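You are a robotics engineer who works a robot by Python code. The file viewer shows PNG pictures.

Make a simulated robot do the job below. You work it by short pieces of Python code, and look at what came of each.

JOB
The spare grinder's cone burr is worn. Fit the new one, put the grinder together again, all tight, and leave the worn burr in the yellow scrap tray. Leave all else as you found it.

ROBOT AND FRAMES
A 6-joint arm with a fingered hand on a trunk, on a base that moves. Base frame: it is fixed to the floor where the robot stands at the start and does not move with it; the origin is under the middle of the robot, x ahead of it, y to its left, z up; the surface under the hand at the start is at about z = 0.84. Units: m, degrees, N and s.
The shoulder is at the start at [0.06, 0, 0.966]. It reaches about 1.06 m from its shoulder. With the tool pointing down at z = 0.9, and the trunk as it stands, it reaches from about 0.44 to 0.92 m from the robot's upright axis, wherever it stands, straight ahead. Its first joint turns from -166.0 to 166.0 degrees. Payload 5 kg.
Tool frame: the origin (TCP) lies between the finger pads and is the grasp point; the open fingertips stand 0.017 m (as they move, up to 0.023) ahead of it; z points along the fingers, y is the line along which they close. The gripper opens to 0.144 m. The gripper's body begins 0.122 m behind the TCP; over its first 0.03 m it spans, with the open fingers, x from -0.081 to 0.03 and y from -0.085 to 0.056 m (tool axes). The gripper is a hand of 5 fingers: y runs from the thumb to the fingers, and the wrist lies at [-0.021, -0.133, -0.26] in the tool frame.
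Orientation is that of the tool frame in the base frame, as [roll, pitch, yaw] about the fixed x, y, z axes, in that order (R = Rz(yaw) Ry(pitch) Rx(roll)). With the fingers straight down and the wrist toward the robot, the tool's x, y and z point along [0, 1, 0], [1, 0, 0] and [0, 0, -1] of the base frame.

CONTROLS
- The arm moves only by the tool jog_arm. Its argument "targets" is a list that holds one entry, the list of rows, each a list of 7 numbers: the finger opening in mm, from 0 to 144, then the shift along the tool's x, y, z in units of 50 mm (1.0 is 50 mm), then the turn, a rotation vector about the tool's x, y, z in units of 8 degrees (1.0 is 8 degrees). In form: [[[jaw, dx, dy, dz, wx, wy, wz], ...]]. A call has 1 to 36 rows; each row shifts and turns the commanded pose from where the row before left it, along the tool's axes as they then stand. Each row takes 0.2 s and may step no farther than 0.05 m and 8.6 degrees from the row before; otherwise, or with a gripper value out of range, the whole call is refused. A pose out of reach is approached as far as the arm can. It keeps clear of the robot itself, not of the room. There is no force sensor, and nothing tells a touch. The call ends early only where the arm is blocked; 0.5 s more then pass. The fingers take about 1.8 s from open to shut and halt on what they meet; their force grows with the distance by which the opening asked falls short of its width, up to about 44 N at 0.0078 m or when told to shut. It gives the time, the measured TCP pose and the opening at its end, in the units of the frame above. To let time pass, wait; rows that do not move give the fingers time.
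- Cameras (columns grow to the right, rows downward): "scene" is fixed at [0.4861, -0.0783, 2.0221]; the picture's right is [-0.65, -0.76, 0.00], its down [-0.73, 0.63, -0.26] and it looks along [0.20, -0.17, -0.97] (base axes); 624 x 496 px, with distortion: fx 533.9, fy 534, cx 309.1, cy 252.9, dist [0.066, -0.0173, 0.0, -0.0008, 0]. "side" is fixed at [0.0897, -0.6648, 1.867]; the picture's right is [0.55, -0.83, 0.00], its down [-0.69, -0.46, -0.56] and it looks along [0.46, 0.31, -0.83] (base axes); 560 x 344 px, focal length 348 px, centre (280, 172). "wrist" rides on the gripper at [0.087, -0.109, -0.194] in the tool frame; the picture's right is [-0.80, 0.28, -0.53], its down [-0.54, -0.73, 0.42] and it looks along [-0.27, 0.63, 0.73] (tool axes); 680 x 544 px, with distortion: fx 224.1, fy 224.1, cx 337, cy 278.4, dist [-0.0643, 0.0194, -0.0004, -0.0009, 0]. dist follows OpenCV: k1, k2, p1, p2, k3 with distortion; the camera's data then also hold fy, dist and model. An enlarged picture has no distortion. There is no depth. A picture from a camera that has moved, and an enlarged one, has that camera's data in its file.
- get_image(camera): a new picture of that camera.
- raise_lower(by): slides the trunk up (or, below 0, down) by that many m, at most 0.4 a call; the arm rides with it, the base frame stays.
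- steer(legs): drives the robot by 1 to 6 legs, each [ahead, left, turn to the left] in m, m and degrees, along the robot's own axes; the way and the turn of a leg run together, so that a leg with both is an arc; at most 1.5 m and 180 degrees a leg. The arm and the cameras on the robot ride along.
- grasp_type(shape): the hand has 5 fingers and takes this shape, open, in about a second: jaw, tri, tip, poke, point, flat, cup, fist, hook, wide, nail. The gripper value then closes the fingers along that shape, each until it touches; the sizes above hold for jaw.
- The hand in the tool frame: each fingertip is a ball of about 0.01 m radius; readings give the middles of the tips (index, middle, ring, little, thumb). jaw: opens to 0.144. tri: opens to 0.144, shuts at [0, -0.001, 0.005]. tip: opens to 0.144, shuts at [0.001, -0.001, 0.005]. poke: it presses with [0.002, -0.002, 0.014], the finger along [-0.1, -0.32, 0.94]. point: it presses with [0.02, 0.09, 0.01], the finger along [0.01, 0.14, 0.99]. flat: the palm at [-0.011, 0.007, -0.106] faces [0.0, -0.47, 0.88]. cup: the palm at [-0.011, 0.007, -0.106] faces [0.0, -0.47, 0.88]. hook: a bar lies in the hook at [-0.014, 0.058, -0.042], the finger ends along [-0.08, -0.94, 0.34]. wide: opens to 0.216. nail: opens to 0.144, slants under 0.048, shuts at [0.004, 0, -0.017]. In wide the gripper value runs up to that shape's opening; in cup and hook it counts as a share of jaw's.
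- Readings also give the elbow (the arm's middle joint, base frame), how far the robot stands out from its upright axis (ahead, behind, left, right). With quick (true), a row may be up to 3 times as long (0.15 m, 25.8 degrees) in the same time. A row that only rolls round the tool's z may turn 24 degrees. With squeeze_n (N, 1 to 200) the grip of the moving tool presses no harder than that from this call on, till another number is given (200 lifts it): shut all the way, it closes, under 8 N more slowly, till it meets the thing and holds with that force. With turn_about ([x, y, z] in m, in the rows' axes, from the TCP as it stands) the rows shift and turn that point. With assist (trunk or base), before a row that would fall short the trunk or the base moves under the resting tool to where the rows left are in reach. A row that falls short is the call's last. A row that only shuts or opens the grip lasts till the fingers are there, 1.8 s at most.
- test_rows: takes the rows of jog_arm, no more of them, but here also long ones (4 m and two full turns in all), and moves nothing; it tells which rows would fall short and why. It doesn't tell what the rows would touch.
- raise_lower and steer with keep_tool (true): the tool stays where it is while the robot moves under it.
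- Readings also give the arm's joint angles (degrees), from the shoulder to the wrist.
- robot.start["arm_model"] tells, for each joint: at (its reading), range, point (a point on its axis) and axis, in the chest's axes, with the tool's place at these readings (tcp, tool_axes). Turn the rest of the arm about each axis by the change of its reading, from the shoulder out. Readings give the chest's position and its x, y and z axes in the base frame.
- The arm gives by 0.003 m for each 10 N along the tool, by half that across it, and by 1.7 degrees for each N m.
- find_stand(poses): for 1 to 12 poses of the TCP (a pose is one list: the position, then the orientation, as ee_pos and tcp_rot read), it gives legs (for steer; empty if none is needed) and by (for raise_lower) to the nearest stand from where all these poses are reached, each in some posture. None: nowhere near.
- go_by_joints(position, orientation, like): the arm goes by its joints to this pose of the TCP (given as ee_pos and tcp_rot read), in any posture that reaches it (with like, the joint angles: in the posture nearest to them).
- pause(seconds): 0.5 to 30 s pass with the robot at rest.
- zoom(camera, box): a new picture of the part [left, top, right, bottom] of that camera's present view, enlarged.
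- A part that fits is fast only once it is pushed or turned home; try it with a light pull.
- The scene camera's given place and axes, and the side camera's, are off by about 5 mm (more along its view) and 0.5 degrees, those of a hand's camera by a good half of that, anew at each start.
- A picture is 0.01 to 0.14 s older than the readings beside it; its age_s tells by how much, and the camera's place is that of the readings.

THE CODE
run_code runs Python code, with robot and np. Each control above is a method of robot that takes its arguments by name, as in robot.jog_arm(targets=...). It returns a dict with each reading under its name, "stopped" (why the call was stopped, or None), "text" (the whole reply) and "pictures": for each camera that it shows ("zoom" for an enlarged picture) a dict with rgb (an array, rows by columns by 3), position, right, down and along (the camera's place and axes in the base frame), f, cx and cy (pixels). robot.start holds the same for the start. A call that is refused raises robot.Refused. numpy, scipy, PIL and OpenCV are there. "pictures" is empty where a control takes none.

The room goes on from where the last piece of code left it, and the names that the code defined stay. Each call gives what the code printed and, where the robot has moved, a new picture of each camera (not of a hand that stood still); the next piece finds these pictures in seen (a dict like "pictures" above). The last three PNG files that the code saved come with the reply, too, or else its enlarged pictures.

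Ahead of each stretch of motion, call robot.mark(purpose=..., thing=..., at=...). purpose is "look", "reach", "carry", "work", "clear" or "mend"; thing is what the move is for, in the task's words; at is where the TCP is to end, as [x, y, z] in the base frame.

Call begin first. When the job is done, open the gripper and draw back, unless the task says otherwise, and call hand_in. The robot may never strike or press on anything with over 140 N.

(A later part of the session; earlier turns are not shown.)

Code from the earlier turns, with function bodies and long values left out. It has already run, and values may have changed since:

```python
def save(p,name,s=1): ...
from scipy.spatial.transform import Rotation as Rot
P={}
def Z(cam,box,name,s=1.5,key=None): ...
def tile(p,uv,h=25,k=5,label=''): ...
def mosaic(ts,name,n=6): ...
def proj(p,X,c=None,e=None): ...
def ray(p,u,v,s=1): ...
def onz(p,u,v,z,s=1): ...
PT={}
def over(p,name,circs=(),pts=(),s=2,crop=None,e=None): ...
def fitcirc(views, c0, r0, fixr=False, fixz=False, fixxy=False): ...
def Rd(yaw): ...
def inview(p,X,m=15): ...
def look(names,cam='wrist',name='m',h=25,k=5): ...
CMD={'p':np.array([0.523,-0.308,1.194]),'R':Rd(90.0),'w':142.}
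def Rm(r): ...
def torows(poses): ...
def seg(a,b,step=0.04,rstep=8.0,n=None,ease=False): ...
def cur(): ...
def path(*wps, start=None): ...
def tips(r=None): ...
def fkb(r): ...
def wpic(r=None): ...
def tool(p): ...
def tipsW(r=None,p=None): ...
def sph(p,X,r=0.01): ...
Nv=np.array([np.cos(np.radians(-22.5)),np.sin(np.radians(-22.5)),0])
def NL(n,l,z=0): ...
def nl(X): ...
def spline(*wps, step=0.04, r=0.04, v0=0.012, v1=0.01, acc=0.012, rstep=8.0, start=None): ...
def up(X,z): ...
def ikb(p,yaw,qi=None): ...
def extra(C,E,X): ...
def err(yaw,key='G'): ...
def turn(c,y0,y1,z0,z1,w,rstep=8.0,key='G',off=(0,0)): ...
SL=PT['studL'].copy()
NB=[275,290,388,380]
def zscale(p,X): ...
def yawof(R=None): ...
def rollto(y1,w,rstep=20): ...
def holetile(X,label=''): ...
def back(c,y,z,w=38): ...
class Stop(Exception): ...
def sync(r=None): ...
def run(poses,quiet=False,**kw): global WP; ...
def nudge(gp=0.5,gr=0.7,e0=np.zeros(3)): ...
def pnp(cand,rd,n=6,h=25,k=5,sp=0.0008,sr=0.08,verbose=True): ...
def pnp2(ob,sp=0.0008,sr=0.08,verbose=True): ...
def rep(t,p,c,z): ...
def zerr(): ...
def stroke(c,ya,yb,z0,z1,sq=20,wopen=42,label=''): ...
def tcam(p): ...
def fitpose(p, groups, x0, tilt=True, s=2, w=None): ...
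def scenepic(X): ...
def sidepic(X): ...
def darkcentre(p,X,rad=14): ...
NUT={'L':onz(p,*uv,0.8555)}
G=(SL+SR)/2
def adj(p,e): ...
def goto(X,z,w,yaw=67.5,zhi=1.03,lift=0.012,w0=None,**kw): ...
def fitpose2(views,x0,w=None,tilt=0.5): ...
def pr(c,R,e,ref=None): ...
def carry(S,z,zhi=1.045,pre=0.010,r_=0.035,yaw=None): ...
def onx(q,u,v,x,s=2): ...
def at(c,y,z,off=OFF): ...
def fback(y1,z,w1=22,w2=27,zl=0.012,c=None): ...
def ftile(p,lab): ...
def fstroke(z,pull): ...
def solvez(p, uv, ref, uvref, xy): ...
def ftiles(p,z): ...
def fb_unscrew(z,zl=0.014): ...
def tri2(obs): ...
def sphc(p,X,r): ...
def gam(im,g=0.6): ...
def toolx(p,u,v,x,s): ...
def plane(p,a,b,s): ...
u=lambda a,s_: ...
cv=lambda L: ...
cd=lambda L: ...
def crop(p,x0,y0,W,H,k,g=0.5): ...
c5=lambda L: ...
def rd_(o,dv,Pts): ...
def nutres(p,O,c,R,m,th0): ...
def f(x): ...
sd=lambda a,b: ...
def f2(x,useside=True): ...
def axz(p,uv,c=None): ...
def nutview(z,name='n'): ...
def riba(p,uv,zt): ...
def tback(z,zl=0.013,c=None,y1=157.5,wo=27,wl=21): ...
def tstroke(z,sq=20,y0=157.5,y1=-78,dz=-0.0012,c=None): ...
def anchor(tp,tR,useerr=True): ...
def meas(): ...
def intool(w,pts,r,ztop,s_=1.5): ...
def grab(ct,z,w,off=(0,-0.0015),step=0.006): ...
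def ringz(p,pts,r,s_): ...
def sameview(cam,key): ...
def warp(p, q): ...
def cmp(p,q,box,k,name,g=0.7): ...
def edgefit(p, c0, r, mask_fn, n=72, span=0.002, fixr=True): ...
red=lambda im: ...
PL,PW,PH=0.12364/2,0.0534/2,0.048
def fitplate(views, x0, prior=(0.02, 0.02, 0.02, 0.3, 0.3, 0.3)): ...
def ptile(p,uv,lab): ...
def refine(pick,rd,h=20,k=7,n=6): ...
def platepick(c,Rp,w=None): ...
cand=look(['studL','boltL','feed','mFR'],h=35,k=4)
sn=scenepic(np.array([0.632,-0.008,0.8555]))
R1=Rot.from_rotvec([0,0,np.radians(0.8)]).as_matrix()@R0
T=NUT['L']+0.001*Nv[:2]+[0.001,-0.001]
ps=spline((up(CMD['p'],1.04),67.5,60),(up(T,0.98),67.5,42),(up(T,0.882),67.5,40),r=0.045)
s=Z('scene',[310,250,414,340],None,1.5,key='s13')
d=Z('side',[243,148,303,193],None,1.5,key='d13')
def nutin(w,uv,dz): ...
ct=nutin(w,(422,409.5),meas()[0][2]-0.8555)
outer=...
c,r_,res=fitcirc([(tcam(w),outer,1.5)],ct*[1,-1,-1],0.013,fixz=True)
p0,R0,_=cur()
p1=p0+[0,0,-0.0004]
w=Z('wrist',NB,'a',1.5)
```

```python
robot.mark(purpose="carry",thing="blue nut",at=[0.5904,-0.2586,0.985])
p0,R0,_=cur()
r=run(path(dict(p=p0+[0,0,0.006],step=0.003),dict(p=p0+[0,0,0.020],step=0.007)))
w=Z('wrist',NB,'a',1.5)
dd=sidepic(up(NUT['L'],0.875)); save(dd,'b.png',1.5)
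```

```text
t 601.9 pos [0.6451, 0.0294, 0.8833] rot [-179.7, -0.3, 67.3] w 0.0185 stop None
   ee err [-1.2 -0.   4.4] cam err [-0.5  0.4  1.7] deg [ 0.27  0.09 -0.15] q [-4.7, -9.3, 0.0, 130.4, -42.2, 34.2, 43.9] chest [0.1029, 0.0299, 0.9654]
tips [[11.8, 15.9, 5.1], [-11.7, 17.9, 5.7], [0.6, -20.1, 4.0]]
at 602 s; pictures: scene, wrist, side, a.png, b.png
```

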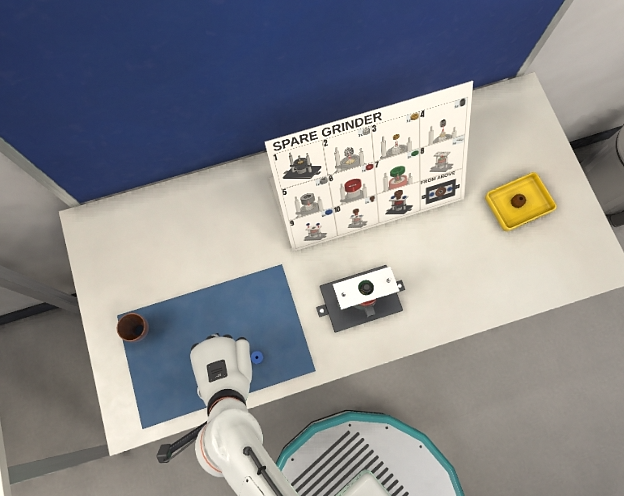

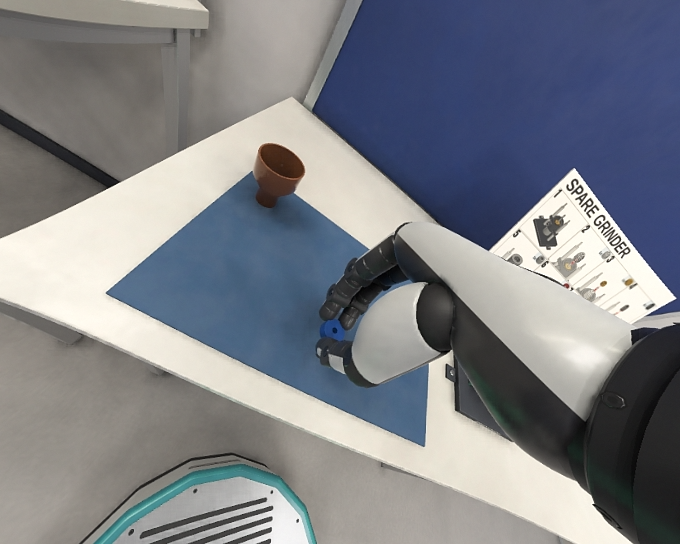

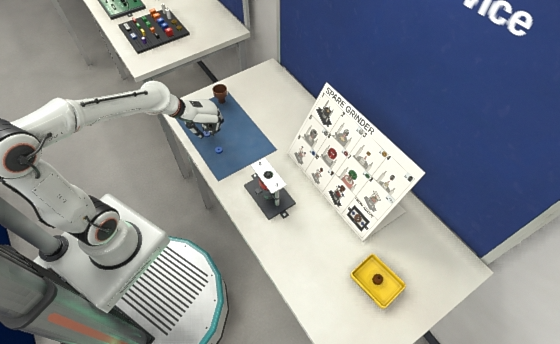

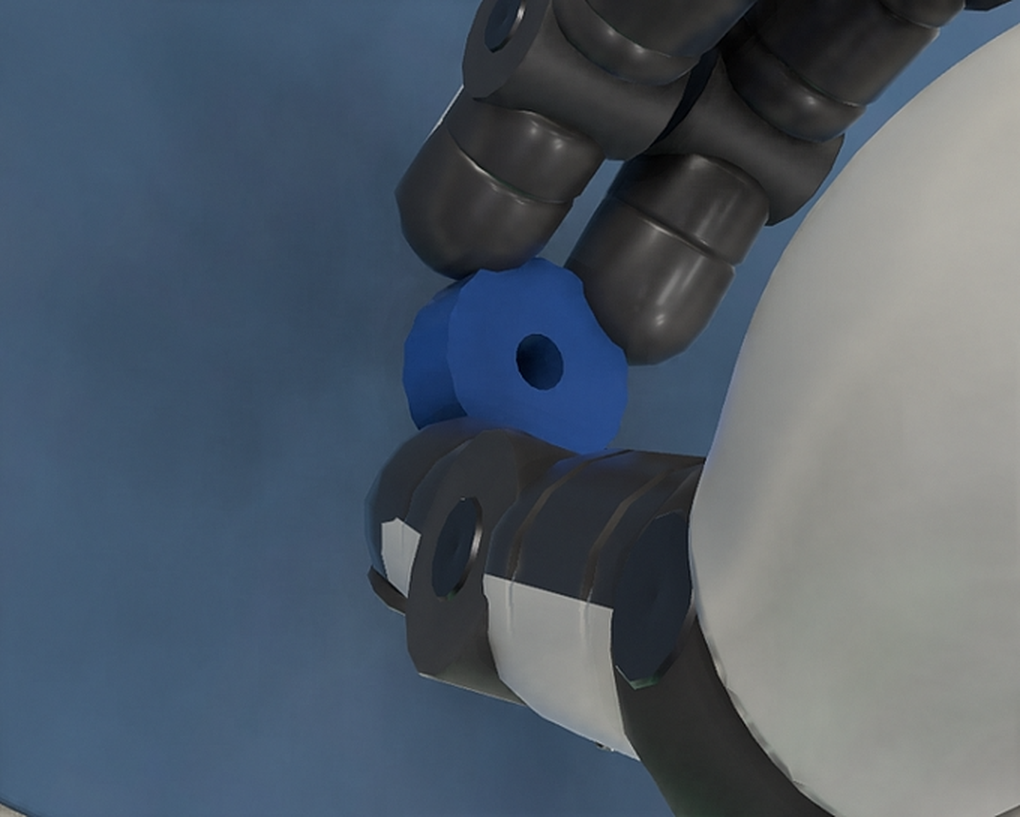

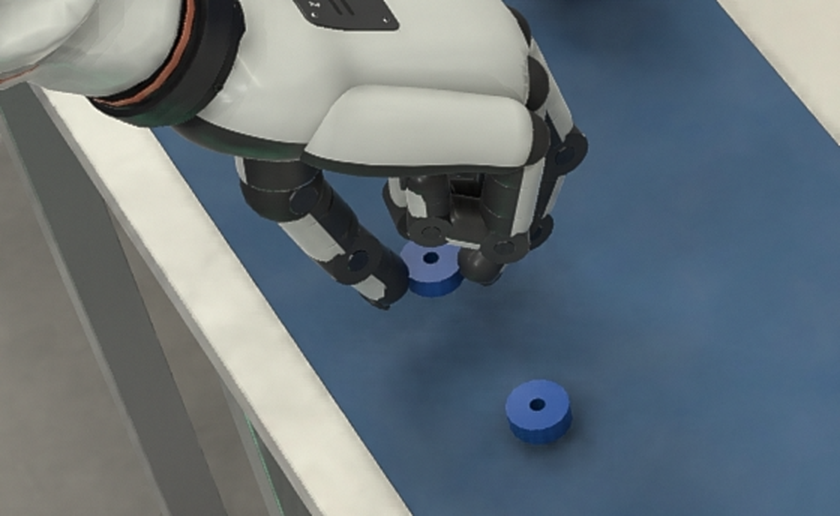

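```python
top=[(449,322),(447,350),(453,378),(457,400),(461,292),(538,257),(620,347),(627,380),(624,412),(610,443)]
bot=[(403,378),(405,345),(417,312),(411,405),(416,425)]
hole=[(517,356),(563,367),(536,334),(544,389)]
c,Rc,res=fitpose2([(tcam(w),1.5,[(0.013,0,top),(0.013,-0.010,bot),(0,0,[(540,361.5)]*3)])],np.array([0,0,-0.0045]),w=[0.02,0.02,0.0005]); print(c*1000,Rc[:,2],res)
# reference: same fit on the picture of the nut still standing on the mat would give no tilt
over(tcam(w),'a',circs=[(c,0.013,Rc),(c+Rc@[0,0,-0.01],0.013,Rc),(c,0.0032,Rc)],s=3,crop=(700,400,1400,1000))
```

```text
[-1.5603 -0.9398 -4.8083] [-0.0464 -0.0259  0.9986] 0.39279751442346766
at 602 s; pictures: a.png
```

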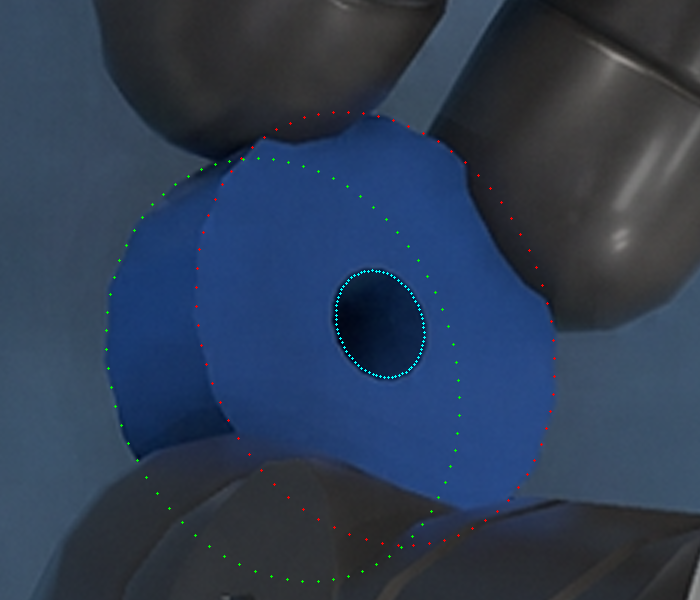

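```python
top0=[(436,326),(434,375),(445,417),(468,452),(500,474),(540,481),(586,466),(612,437),(622,385),(617,345),(590,299),(551,271),(512,264),(480,270),(450,296)]
bot0=[(395,373),(400,338),(401,413),(420,455),(447,482),(484,498)]
for R_ in (0.013,0.0132):
  for th in (0.009,0.0095,0.010):
    c0,Rc0,res0=fitpose2([(tcam(w),1.5,[(R_,0,top0),(R_,-th,bot0),(0,0,[(530,369.5)]*3)])],np.array([0,0,-0.0048]),w=[0.02,0.02,0.0005])
    c,Rc,res=fitpose2([(tcam(w),1.5,[(R_,0,top),(R_,-th,bot),(0,0,[(540,361.5)]*3)])],np.array([0,0,-0.0045]),w=[0.02,0.02,0.0005])
    print(R_,th,c0*1000,Rc0[:,2],round(res0,2),'|',c*1000,Rc[:,2],round(res,2))
```

```text
0.013 0.009 [ 0.1554  1.684  -3.0906] [0.0137 0.0222 0.9997] 0.32 | [-0.3766  0.5055 -2.3497] [-0.0647 -0.0376  0.9972] 0.31
0.013 0.0095 [-0.2627  1.189  -3.957 ] [0.0209 0.0301 0.9993] 0.28 | [-0.9716 -0.2216 -3.5843] [-0.0558 -0.0331  0.9979] 0.25
0.013 0.01 [-0.6697  0.7067 -4.807 ] [0.0292 0.0389 0.9988] 0.28 | [-1.5603 -0.9398 -4.8083] [-0.0464 -0.0259  0.9986] 0.39
0.0132 0.009 [-0.6138  0.783  -4.7323] [0.0051 0.0143 0.9999] 0.33 | [-0.9527 -0.1272 -3.5262] [-0.0758 -0.0438  0.9962] 0.26
0.0132 0.0095 [-1.0514  0.2652 -5.6399] [0.0124 0.0224 0.9997] 0.27 | [-1.575  -0.8893 -4.8213] [-0.0662 -0.0401  0.997 ] 0.29
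0.0132 0.01 [-1.4785 -0.2404 -6.5323] [0.0208 0.0315 0.9993] 0.33 | [-2.1907 -1.6423 -6.1052] [-0.0561 -0.0338  0.9979] 0.45
at 602 s; pictures: none, as the robot has not moved
```

```python
axt=np.array([-0.075,0.052,-1.]); axt/=np.linalg.norm(axt); nt=np.array([-0.001,0.0002,0.004])
def levelR(R,axt):
    a=R@axt; v=np.cross(a,[0,0,1.]); return Rot.from_rotvec(v/np.linalg.norm(v)*np.arcsin(np.linalg.norm(v))).as_matrix()@R
R1=levelR(Rd(67.5),axt)
T=up(SL,0.9765+0.006+0.015)-R1@nt+[0.001,0.0005,0]
ps=spline((up(CMD['p'],1.00),),(up(T,1.045),R1),(T,R1),r=0.035,step=0.035,acc=0.008,v1=0.007)
print(robot.test_rows(targets=[torows(ps)])['text'][:200])
r=run(ps)
w=Z('wrist',NB,'a',1.5)
d=sidepic(up(SL,0.985)); save(d,'b.png',1.5)
cand=look(['boltL','studR','feed','mFR','mBR','bFL'],h=35,k=4)
```

```text
every row is in reach
fingertips at the last pose, as now bent (base frame): [[0.609, -0.253, 0.997], [0.602, -0.276, 0.999], [0.568, -0.279, 1.097], [0.56, -0.294, 1.105], [0.571, -0.25, 0.997]]
t 605.8 pos [0.5892, -0.2581, 1.0014] rot [177.1, 4.2, 67.4] w 0.0183 stop None
   ee err [-2.3 -1.3  0. ] cam err [-3.3 -1.  -0.9] deg [-0.02  0.01 -0.07] q [38.8, -12.0, 0.0, 116.4, 1.0, 42.6, -35.8] chest [0.1027, 0.0294, 0.9653]
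tips [[11.8, 15.9, 5.1], [-13.3, 18.0, 5.0], [1.1, -19.8, 3.5]]
at 606 s; pictures: scene, wrist, side, a.png, b.png, m.png
```

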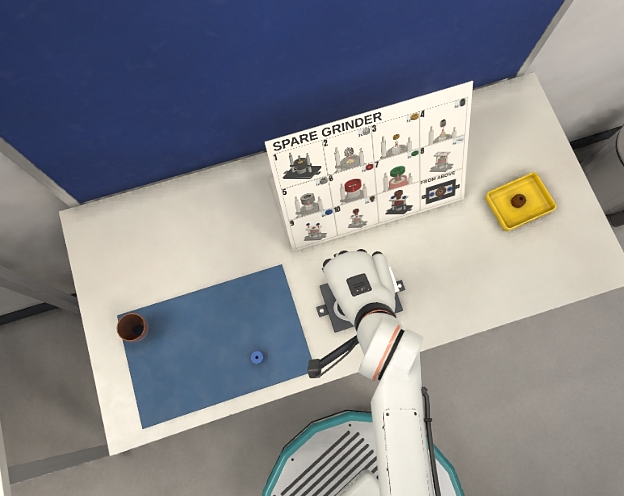

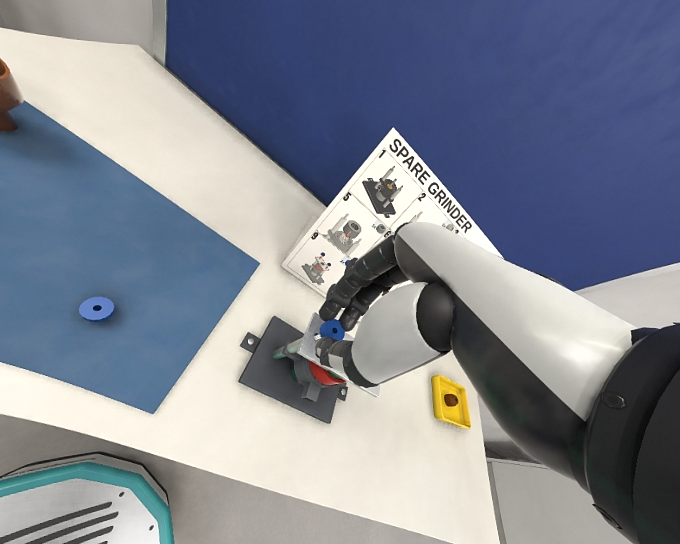

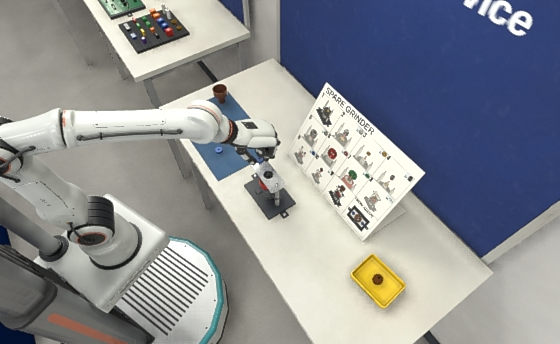

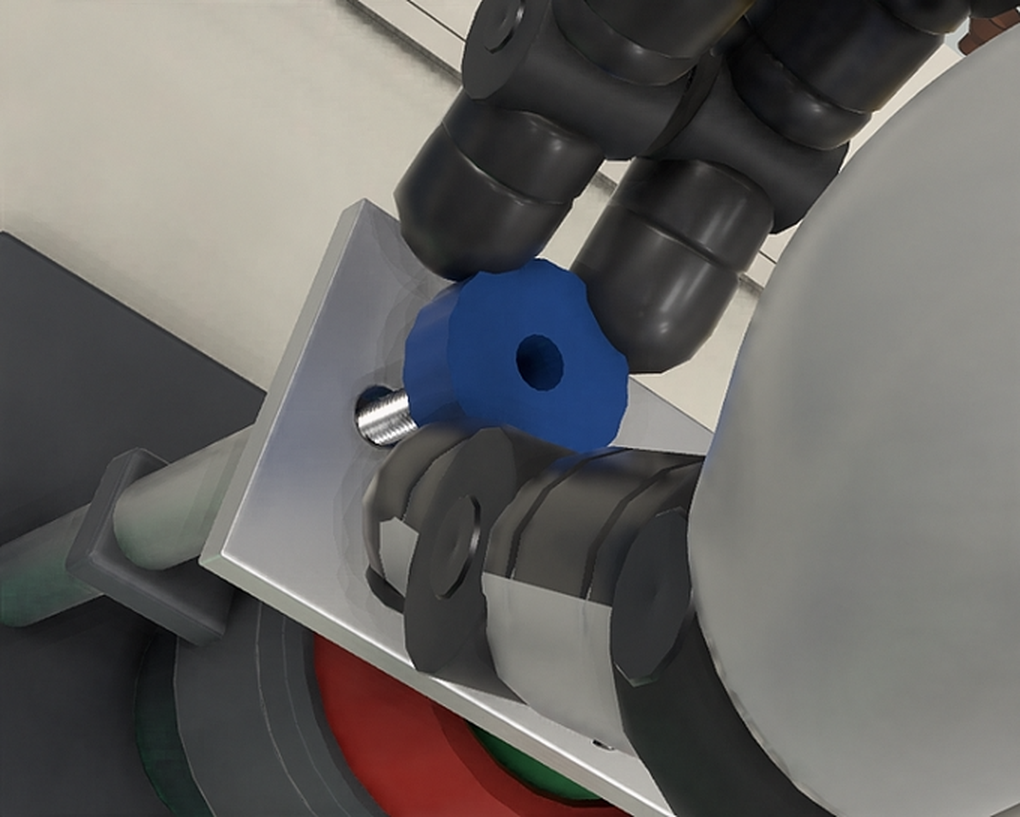

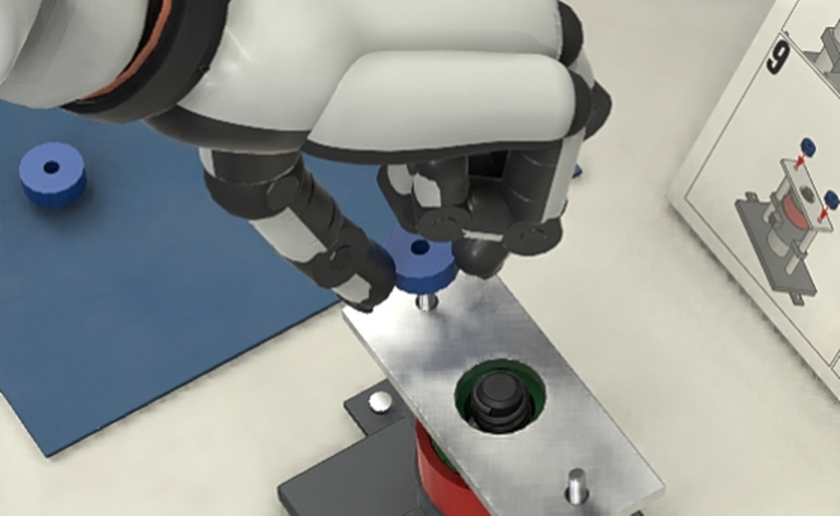

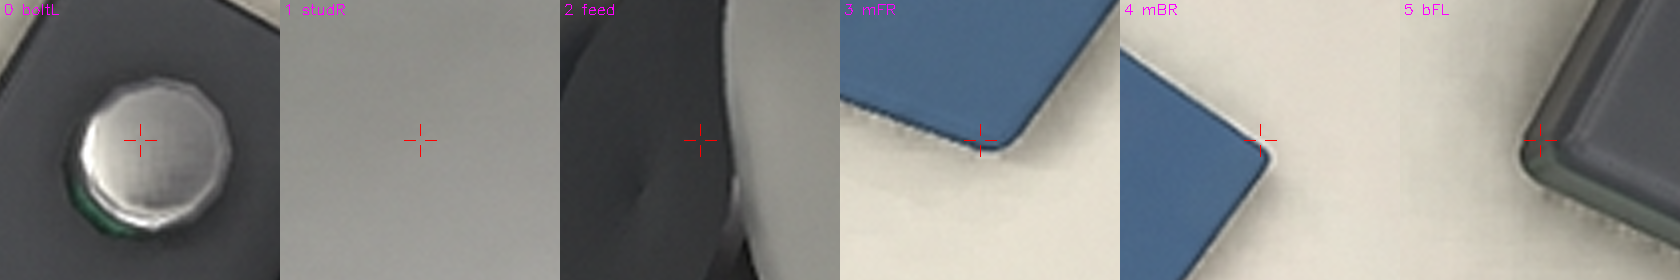

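```python
s13,d13=P['s13'],P['d13']; Rn=Rot.from_rotvec([0,0,np.radians(67.36)]).as_matrix(); cN=up(G,0.9623)
LL=[(s13,(PL,-PW)),(s13,(PL,PW)),(s13,(-PL,-PW)),(s13,(-PL,PW)),(d13,(-PL,-PW)),(d13,(PL,PW))]
pick=[(p_,(proj(p_,cN+Rn@[v[0],v[1],0])+1/6)*1.5,str(i)) for i,(p_,v) in enumerate(LL)]
pick+=[(w,(365,198),'wBL'),(w,(220,555),'wFL'),(w,(540,362),'hole'),(d,(420,247),'dhole'),(d,(427,300),'dstud'),(d,(576,474),'studR')]
mosaic([ptile(*x) for x in pick],'m.png')
```

```text
at 606 s; pictures: m.png
```

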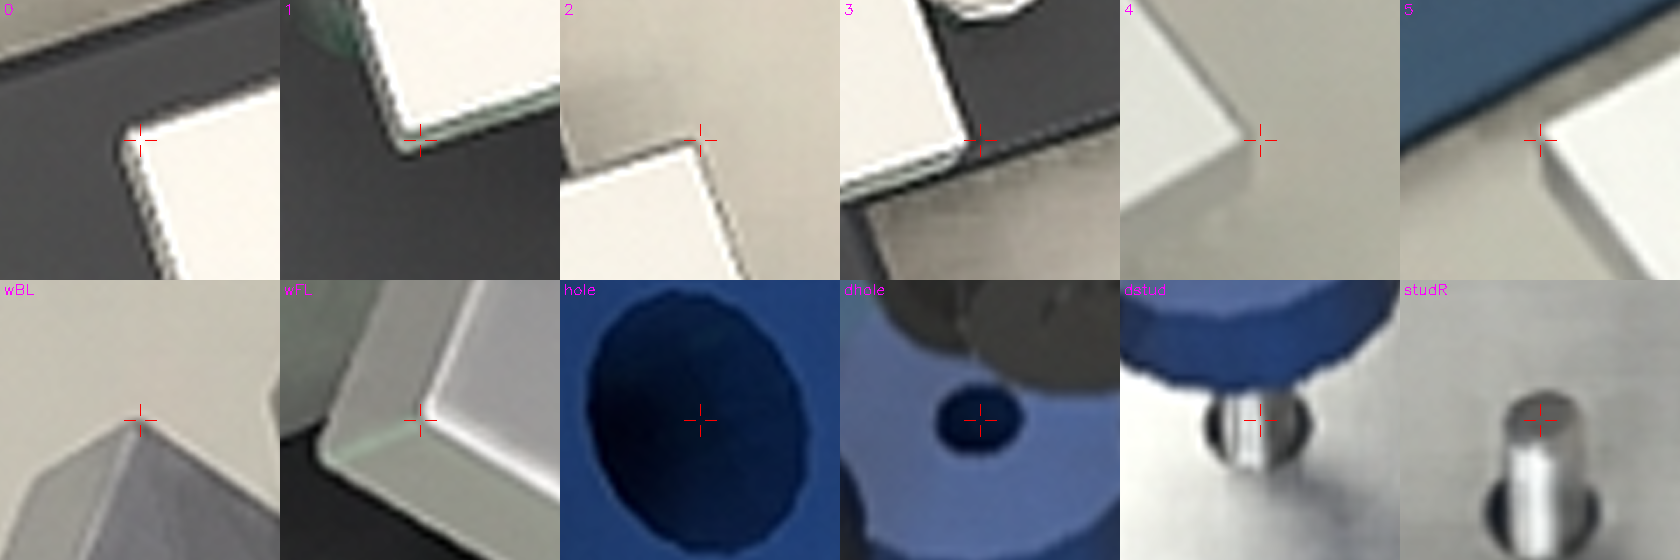

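```python
q=refine(pick,[(125,132),(404,138),(695,139),(968,148),(1249,138),(1538,138),(139,418),(422,421),(698,423),(980,420),(1258,425),(1541,414)])
V=[(s13,1.5,[('p',LL[i][1],q[i]) for i in range(4)]),(d13,1.5,[('p',LL[i][1],q[i]) for i in (4,5)])]
cP,RP,res=fitplate(V,np.r_[G[:2],0.9623,0,0,np.radians(67.4)],prior=(0.02,0.02,0.003,0.003,0.003,0.3))
print(cP,RP[:,2],np.degrees(np.arctan2(RP[1,0],RP[0,0])).round(2),round(res,2))
cP[2]=0.9623
for n,v in dict(pBL=(PL,-PW),pFL=(PL,PW),pBR=(-PL,-PW),pFR=(-PL,PW)).items(): PT[n]=cP+RP@[v[0],v[1],0]
U=lambda x:(np.array(x,float)+0.5)/1.5-0.5
ob=[('pBL',w,U(q[6])),('pFL',w,U(q[7]))]
for i,rd in {0:(156,149),3:(998,155),4:(1273,155)}.items():
    c_=cand[i]; ob.append((c_[0],c_[2],c_[3]+(np.array(rd)-[i*280+140,140])/4))
e,tp,tR=pnp2(ob); wa=adj(w,e)
X,rs=tri2([(wa,U(q[8])),(d,U(q[9]))]); print(X,rs,(X[:2]-SL[:2])*1000,'in tool',tR.T@(X-tp)*1000)
print('studR resid',proj(d,PT['studR'])-U(q[11]))
top=[(451,322),(449,350),(454,378),(458,400),(463,292),(538,258),(621,349),(628,381),(625,413),(611,444)]
bot=[(404,378),(406,345),(418,312),(412,405),(417,425)]
c,Rc,res=fitpose2([(wa,1.5,[(0.0131,0,top),(0.0131,-0.009,bot),(0,0,[q[8]]*3)]),(d,1.5,[(0,0,[q[9]]*3),(0.0131,-0.009,[(400,287),(420,294),(440,290)])])],X)
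print(c,Rc[:,2],res,((c+Rc@[0,0,-0.015])-up(SL,0.9765))*1000)
over(wa,'a',circs=[(up(SL,0.9623),0.003),(up(SL,0.967),0.003),(up(SL,0.9765),0.003),(c+Rc@[0,0,-0.015],0.0032,Rc)],s=4,crop=(800,600,1800,1400))
```

```text
[ 0.5723 -0.3025  0.9619] [-0.0006  0.0029  1.    ] 67.1 0.3
pnp res 1.51 e [ 0.69  0.85 -0.11] [0.01 0.   0.06] tool [ 0.5891 -0.2568  1.0004] err [-2.46 -0.04 -0.98] [-0.01  0.01 -0.01]
[ 0.5891 -0.2585  0.9965] [array([ 0.05, -0.14]), array([-0.45,  0.59])] [-1.3675  0.1567] in tool [-1.2422  0.4048  4.0402]
studR resid [0.9736 0.0914]
[ 0.5892 -0.2585  0.9966] [-0.0163  0.013   0.9998] 0.7934597397427825 [-0.9982 -0.0461  5.0644]
at 606 s; pictures: a.png
```

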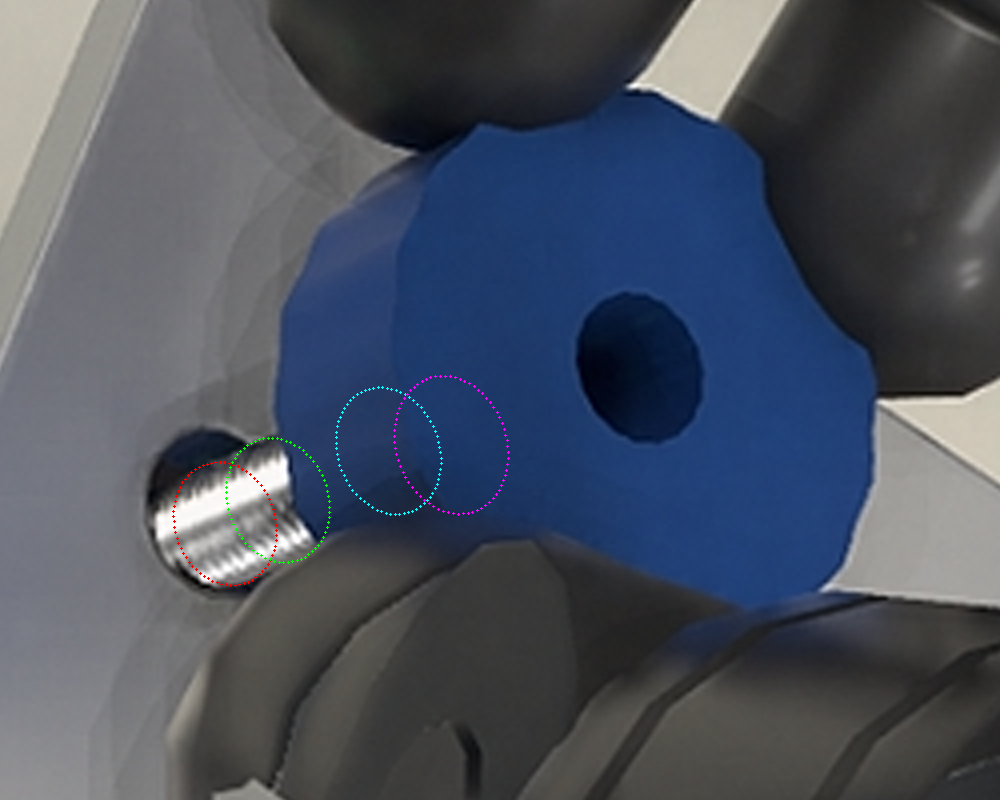

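```python
du=proj(d,up(SL,0.965))[0]-U(q[10])[0]; print('side bias u',du)
X,rs=tri2([(wa,U(q[8])),(d,U(q[9])+[du,0])]); print(X,rs,(X[:2]-SL[:2])*1000)
off=X[:2]-0.015*Rc[:2,2]*0.5-SL[:2]; print(off*1000)
robot.mark(purpose="work",thing="blue nut",at=[0.5904,-0.257,0.985])
p0,R0,_=cur(); p1=p0+[-off[0],-off[1],-0.0015]
r=run(path(dict(p=p1,n=1),dict(p=p1+[0,0,-0.002],n=1)))
def nutlook(S,names=('boltL','mFR','mBR','pBL','pFL')):
    global w,d,cand
    w=Z('wrist',NB,None); d=sidepic(up(S,0.985)); tpm,tRm=meas(); Xn=tpm+tRm@nt
    cand=look(list(names),h=35,k=4)
    ex=[['hole','wrist',w,proj(w,tool(w)[0]+tool(w)[1]@nt)],['dhole','side',d,proj(d,Xn)]]
    cand+=ex
    mosaic([tile(c_[2],c_[3],35,4,label=f'{i} {c_[0]}') for i,c_ in enumerate(cand)],'m.png')
nt=np.array([-0.00124,0.0004,0.004])
nutlook(SL); save(w,'a.png',1.5)
```

```text
side bias u -0.12164964964250657
[ 0.589  -0.2584  0.9965] [array([ 0.04, -0.13]), array([-0.41,  0.54])] [-1.386  0.191]
[-1.2635  0.0938]
t 606.5 pos [0.5919, -0.2568, 0.9967] rot [177.1, 4.1, 67.4] w 0.0163 stop None
   ee err [-0.9  0.1 -1.2] cam err [-1.1  0.  -1.2] deg [ 0.04  0.09 -0.06] q [38.6, -11.6, 0.0, 116.6, 1.1, 41.9, -35.5] chest [0.1027, 0.0294, 0.9653]
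tips [[12.5, 15.3, 5.3], [-13.3, 18.0, 5.0], [-0.2, -20.1, 3.5]]
at 607 s; pictures: scene, wrist, side, m.png, a.png
```

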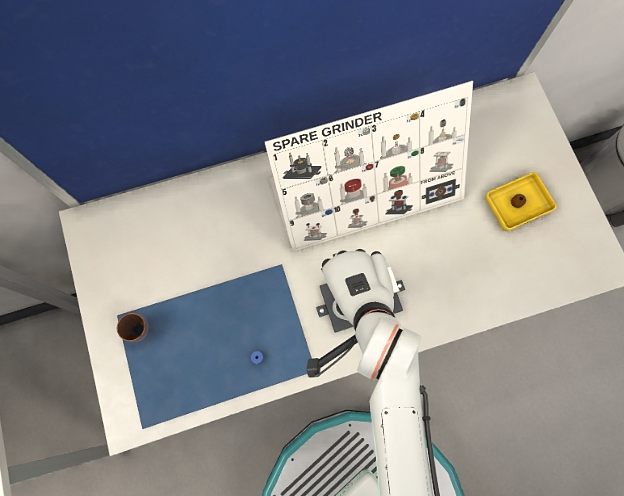

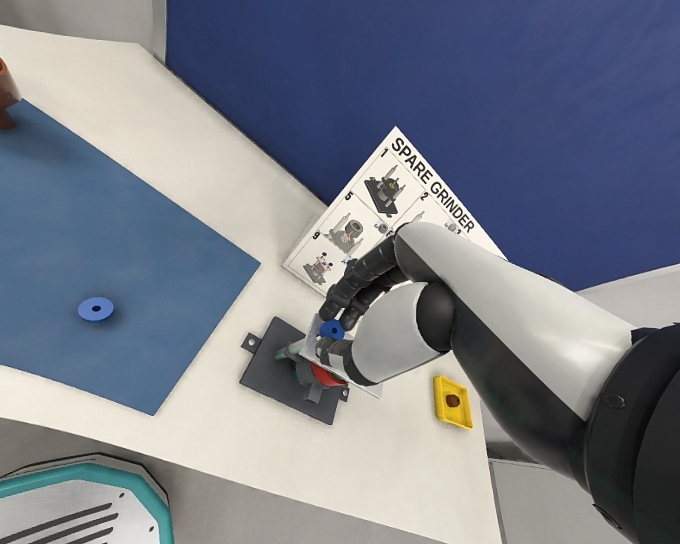

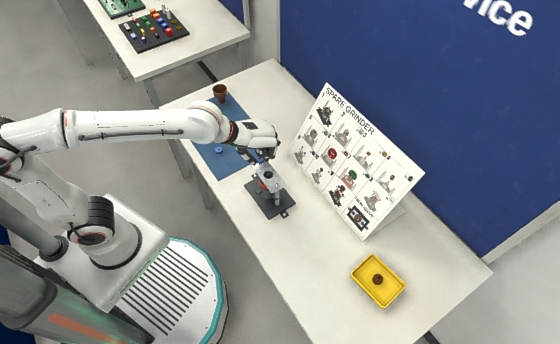

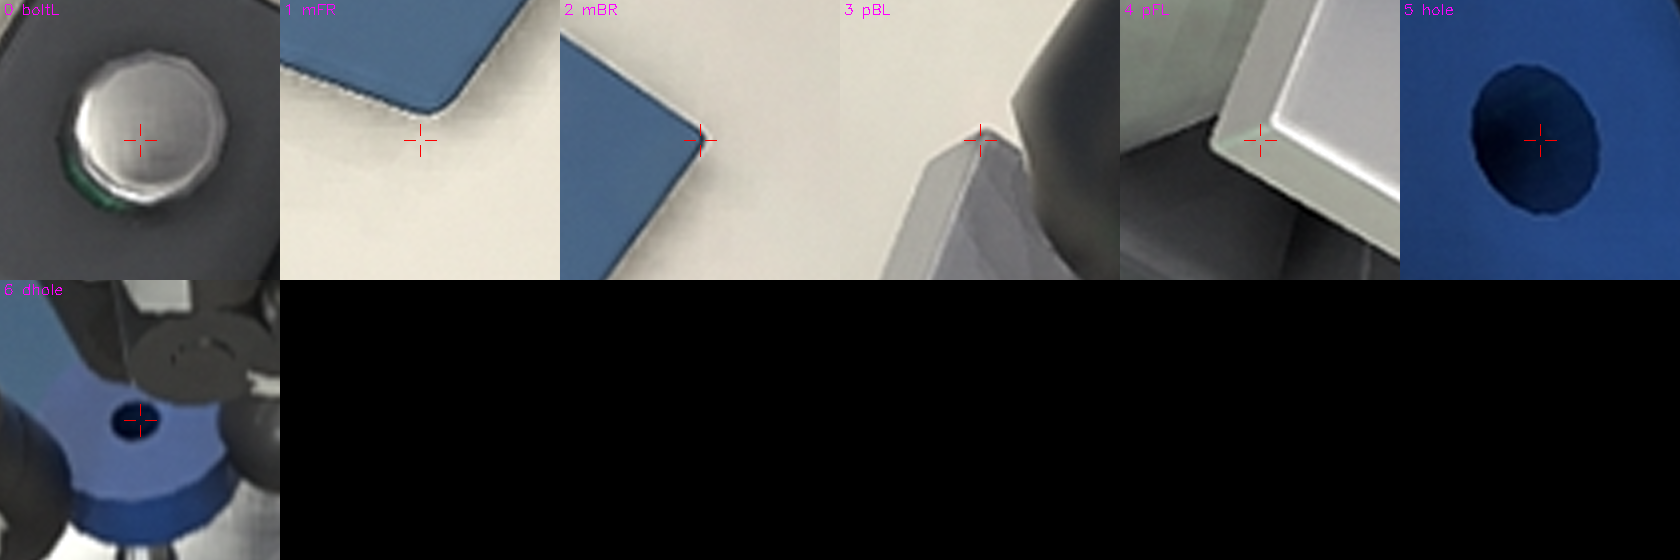

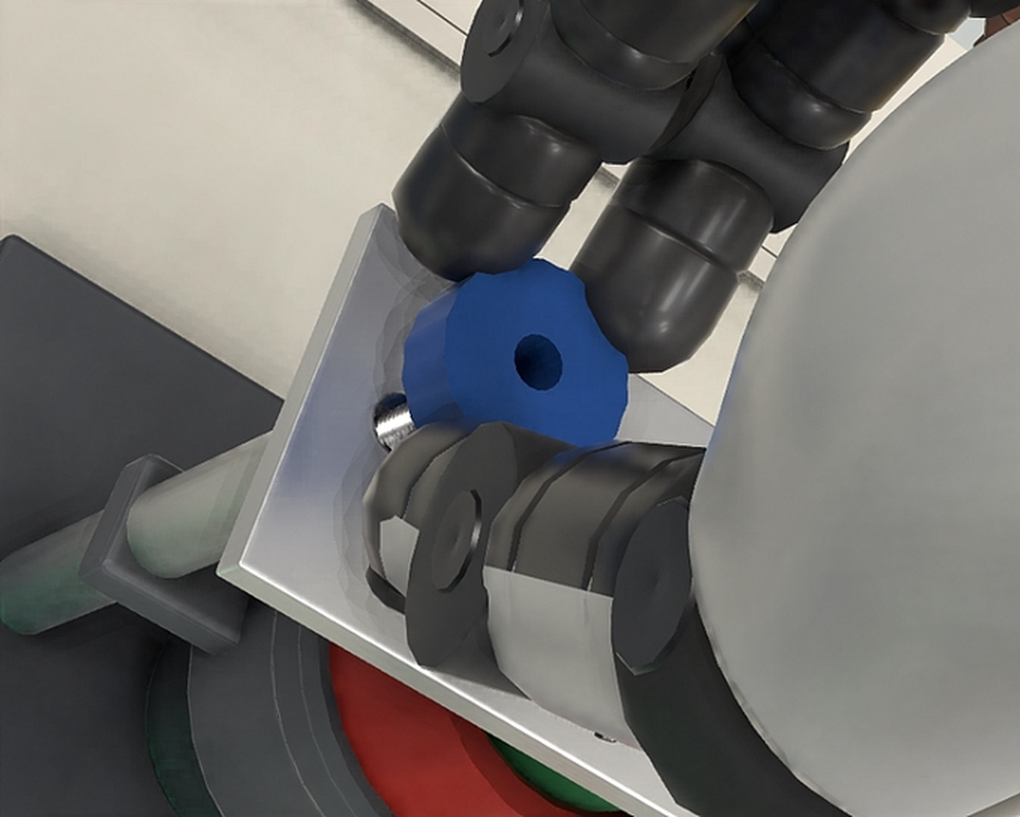

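```python
def nutfit(rd,S):
    global e,tp,tR
    uv=[None if r_ is None else c_[3]+(np.array(r_)-[(i%6)*280+140,(i//6)*280+140])/4 for i,(c_,r_) in enumerate(zip(cand,rd))]
    e,tp,tR=pnp2([(c_[0],c_[2],u_) for c_,u_ in zip(cand[:-2],uv[:-2]) if u_ is not None]); wa=adj(w,e)
    if uv[-1] is not None: X,rs=tri2([(wa,uv[-2]),(d,uv[-1])]); print('hole',X,rs,'off',((X[:2]-S[:2])*1000).round(2),'in tool',(tR.T@(X-tp)*1000).round(2))
    else: X=None
    return X,wa,uv
X,wa,uv=nutfit([(150,124),(428,122),(707,138),(987,128),(1272,125),(1536,139),(136,421)],SL)
```

```text
pnp res 1.88 e [-0.67  0.23 -0.42] [-0.01  0.    0.04] tool [ 0.5911 -0.2566  0.9963] err [-1.67  0.26 -1.6 ] [ 0.03  0.09 -0.02]
hole [ 0.5911 -0.258   0.9925] [array([ 0.05, -0.14]), array([-0.44,  0.57])] off [0.7  0.63] in tool [-1.    0.32  3.91]
at 607 s; pictures: none, as the robot has not moved
```

```python
p0,R0,_=cur(); z0e=zerr(); p1=p0+[-0.0006,-0.0004,-0.0004]
r=run(path(dict(p=p1,n=1),dict(p=p1+[0,0,-0.0046],step=0.0012)),quiet=True)
print(z0e,zerr())
nutlook(SL); save(w,'a.png',1.5)
```

```text
t 607.9 pos [0.5892, -0.2572, 0.9952] rot [177.1, 4.2, 67.4] w 0.0169 stop None
   ee err [-3.   0.1  2.3] cam err [-2.1  0.1  1.2] deg [-0.02 -0.07  0.01] q [38.9, -11.6, 0.0, 116.9, 1.6, 41.5, -35.9] chest [0.1026, 0.0295, 0.9654]
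-0.0011985078262466242 0.0017610353310474514
at 608 s; pictures: scene, wrist, side, m.png, a.png
```

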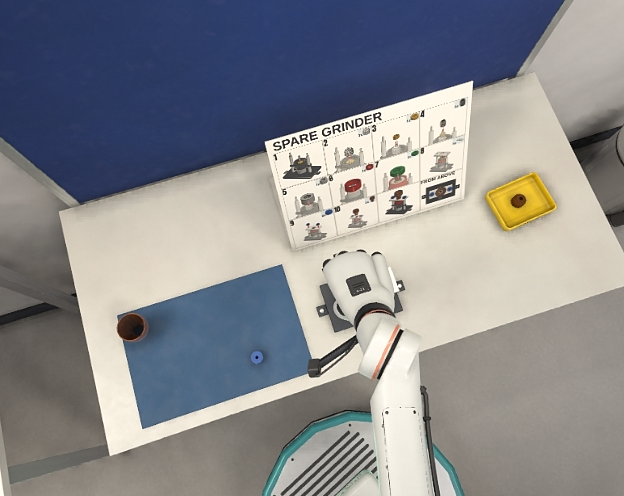

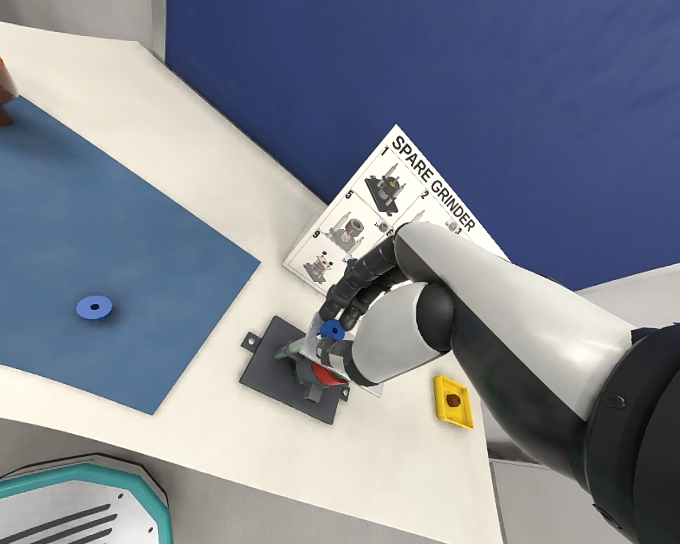

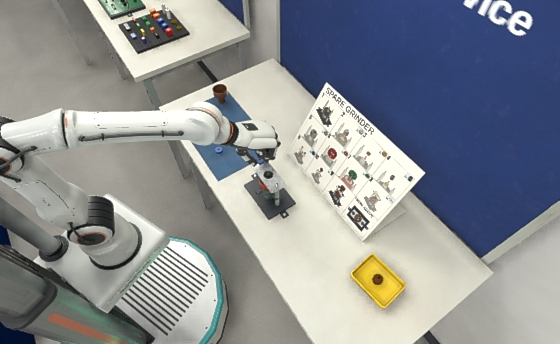

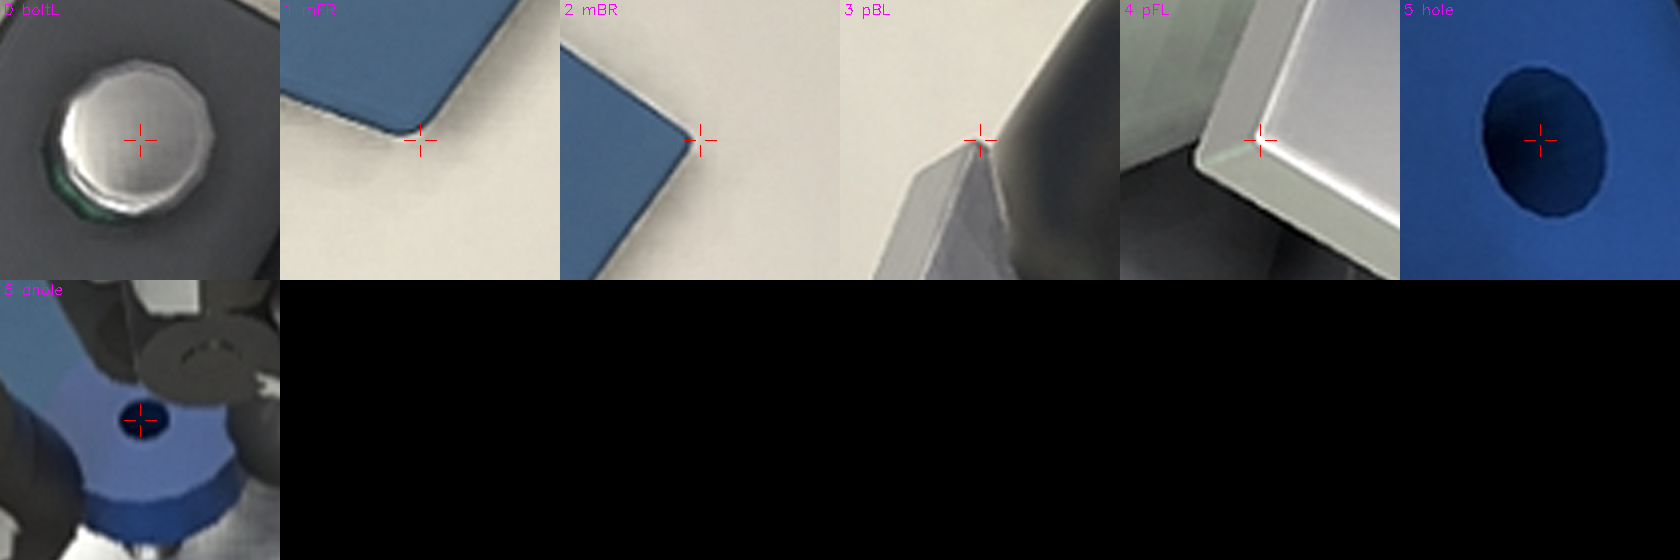

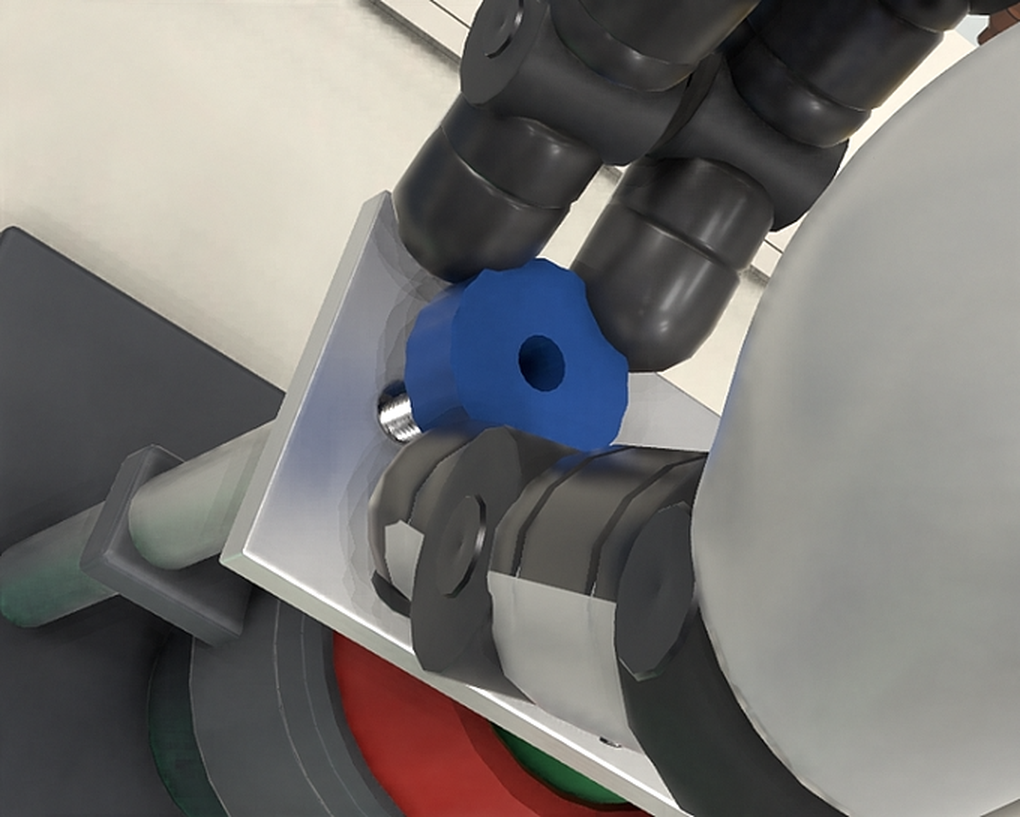

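```python
X,wa,uv=nutfit([(136,135),(411,141),(696,141),(976,142),(1256,141),(1544,142),(145,419)],SL)
top=[(455,322),(453,350),(458,378),(462,400),(467,292),(540,258),(621,349),(628,381),(626,413),(612,444)]
bot=[(406,376),(408,343),(420,310),(413,403),(420,427)]
hq=(uv[-2]+0.5)*1.5-0.5; dq=(uv[-1]+0.5)*1.5-0.5
c,Rc,res=fitpose2([(wa,1.5,[(0.0131,0,top),(0.0131,-0.009,bot),(0,0,[hq]*3)]),(d,1.5,[(0,0,[dq]*3)])],X)
print(c,Rc[:,2],res,((c+Rc@[0,0,-0.015])-up(SL,0.9765))*1000)
over(wa,'a',circs=[(up(SL,0.9623),0.003),(up(SL,0.967),0.003),(up(SL,0.9765),0.003),(c+Rc@[0,0,-0.015],0.0032,Rc)],s=4,crop=(800,600,1800,1400))
over(d,'b',circs=[(up(SL,0.9623),0.003),(c,0.0032,Rc),(c+Rc@[0,0,-0.009],0.0131,Rc),(c,0.0131,Rc)],s=8,crop=(1850,1100,2650,1800))
```

```text
pnp res 1.63 e [ 0.04 -0.1  -0.02] [-0.03  0.01  0.01] tool [ 0.5901 -0.2573  0.9942] err [-2.08 -0.06  1.28] [-0.05 -0.06  0.02]
hole [ 0.59   -0.2591  0.9904] [array([ 0.03, -0.09]), array([-0.3 ,  0.39])] off [-0.41 -0.48] in tool [-1.41  0.38  3.89]
[ 0.59   -0.2591  0.9906] [-0.009  -0.0162  0.9998] 0.31846714419381944 [-0.2781 -0.225  -0.939 ]
at 608 s; pictures: a.png, b.png
```

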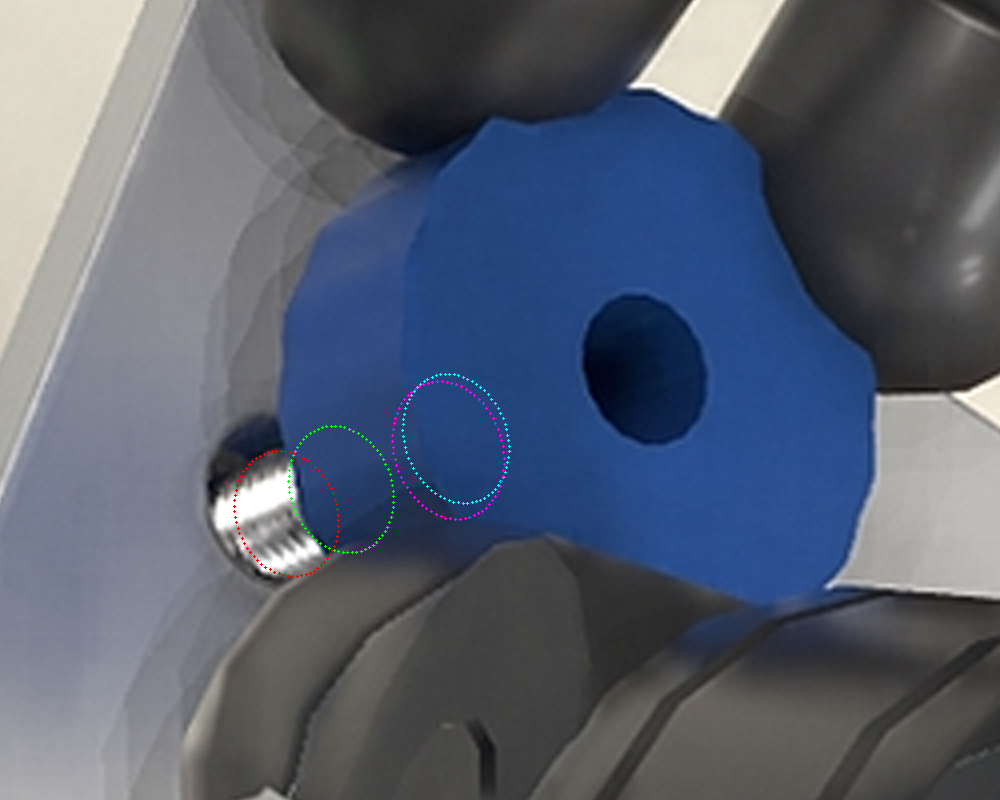

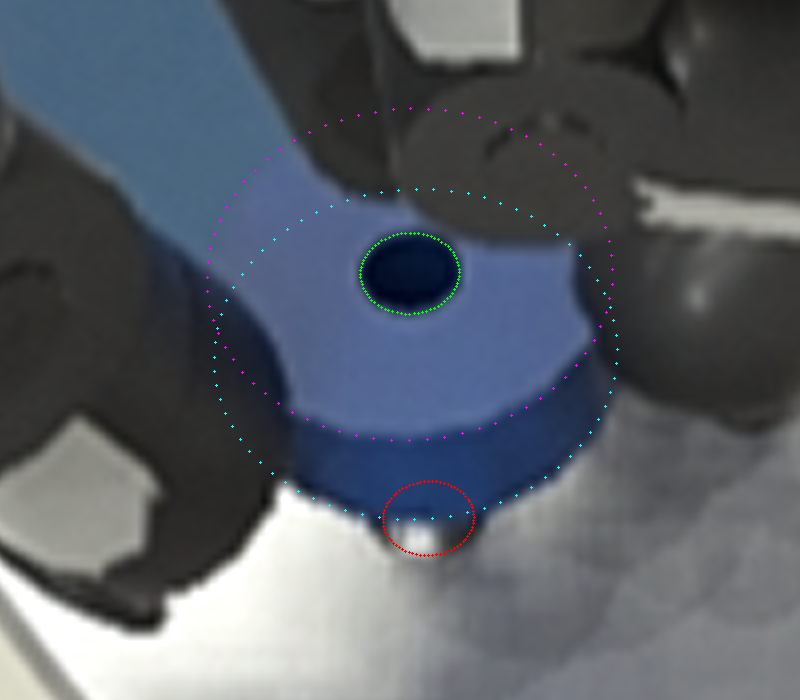

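```python
nt=np.array([-0.0013,0.00038,0.0039])
def about(pose,dyaw,dp=(0,0,0),nt_=None):
    nt_=nt if nt_ is None else nt_
    p,R,w_=pose; R2=Rot.from_rotvec([0,0,np.radians(dyaw)]).as_matrix()@R
    return (p+R@nt_-R2@nt_+np.array(dp),R2,w_)
b=cur()
ps=[about(b,4,(0.0004,0.0003,0)),about(b,10,(0.0005,0.0004,-0.0005)),about(b,16,(0.0005,0.0004,-0.0012))]
r=run(ps); print(zerr())
nutlook(SL); save(w,'a.png',1.5)
```

```text
t 609.0 pos [0.5897, -0.2563, 0.9928] rot [177.2, 4.2, 83.5] w 0.0169 stop None
   ee err [-2.5  0.6  1.1] cam err [-2.5  0.5  1.1] deg [0.13 0.01 0.04] q [44.2, -8.5, 0.0, 114.3, 17.3, 50.2, -69.0] chest [0.1027, 0.0294, 0.9653]
tips [[12.5, 15.3, 5.3], [-13.3, 18.0, 5.0], [-0.2, -20.1, 3.5]]
0.001166215933509079
at 609 s; pictures: scene, wrist, side, m.png, a.png
```

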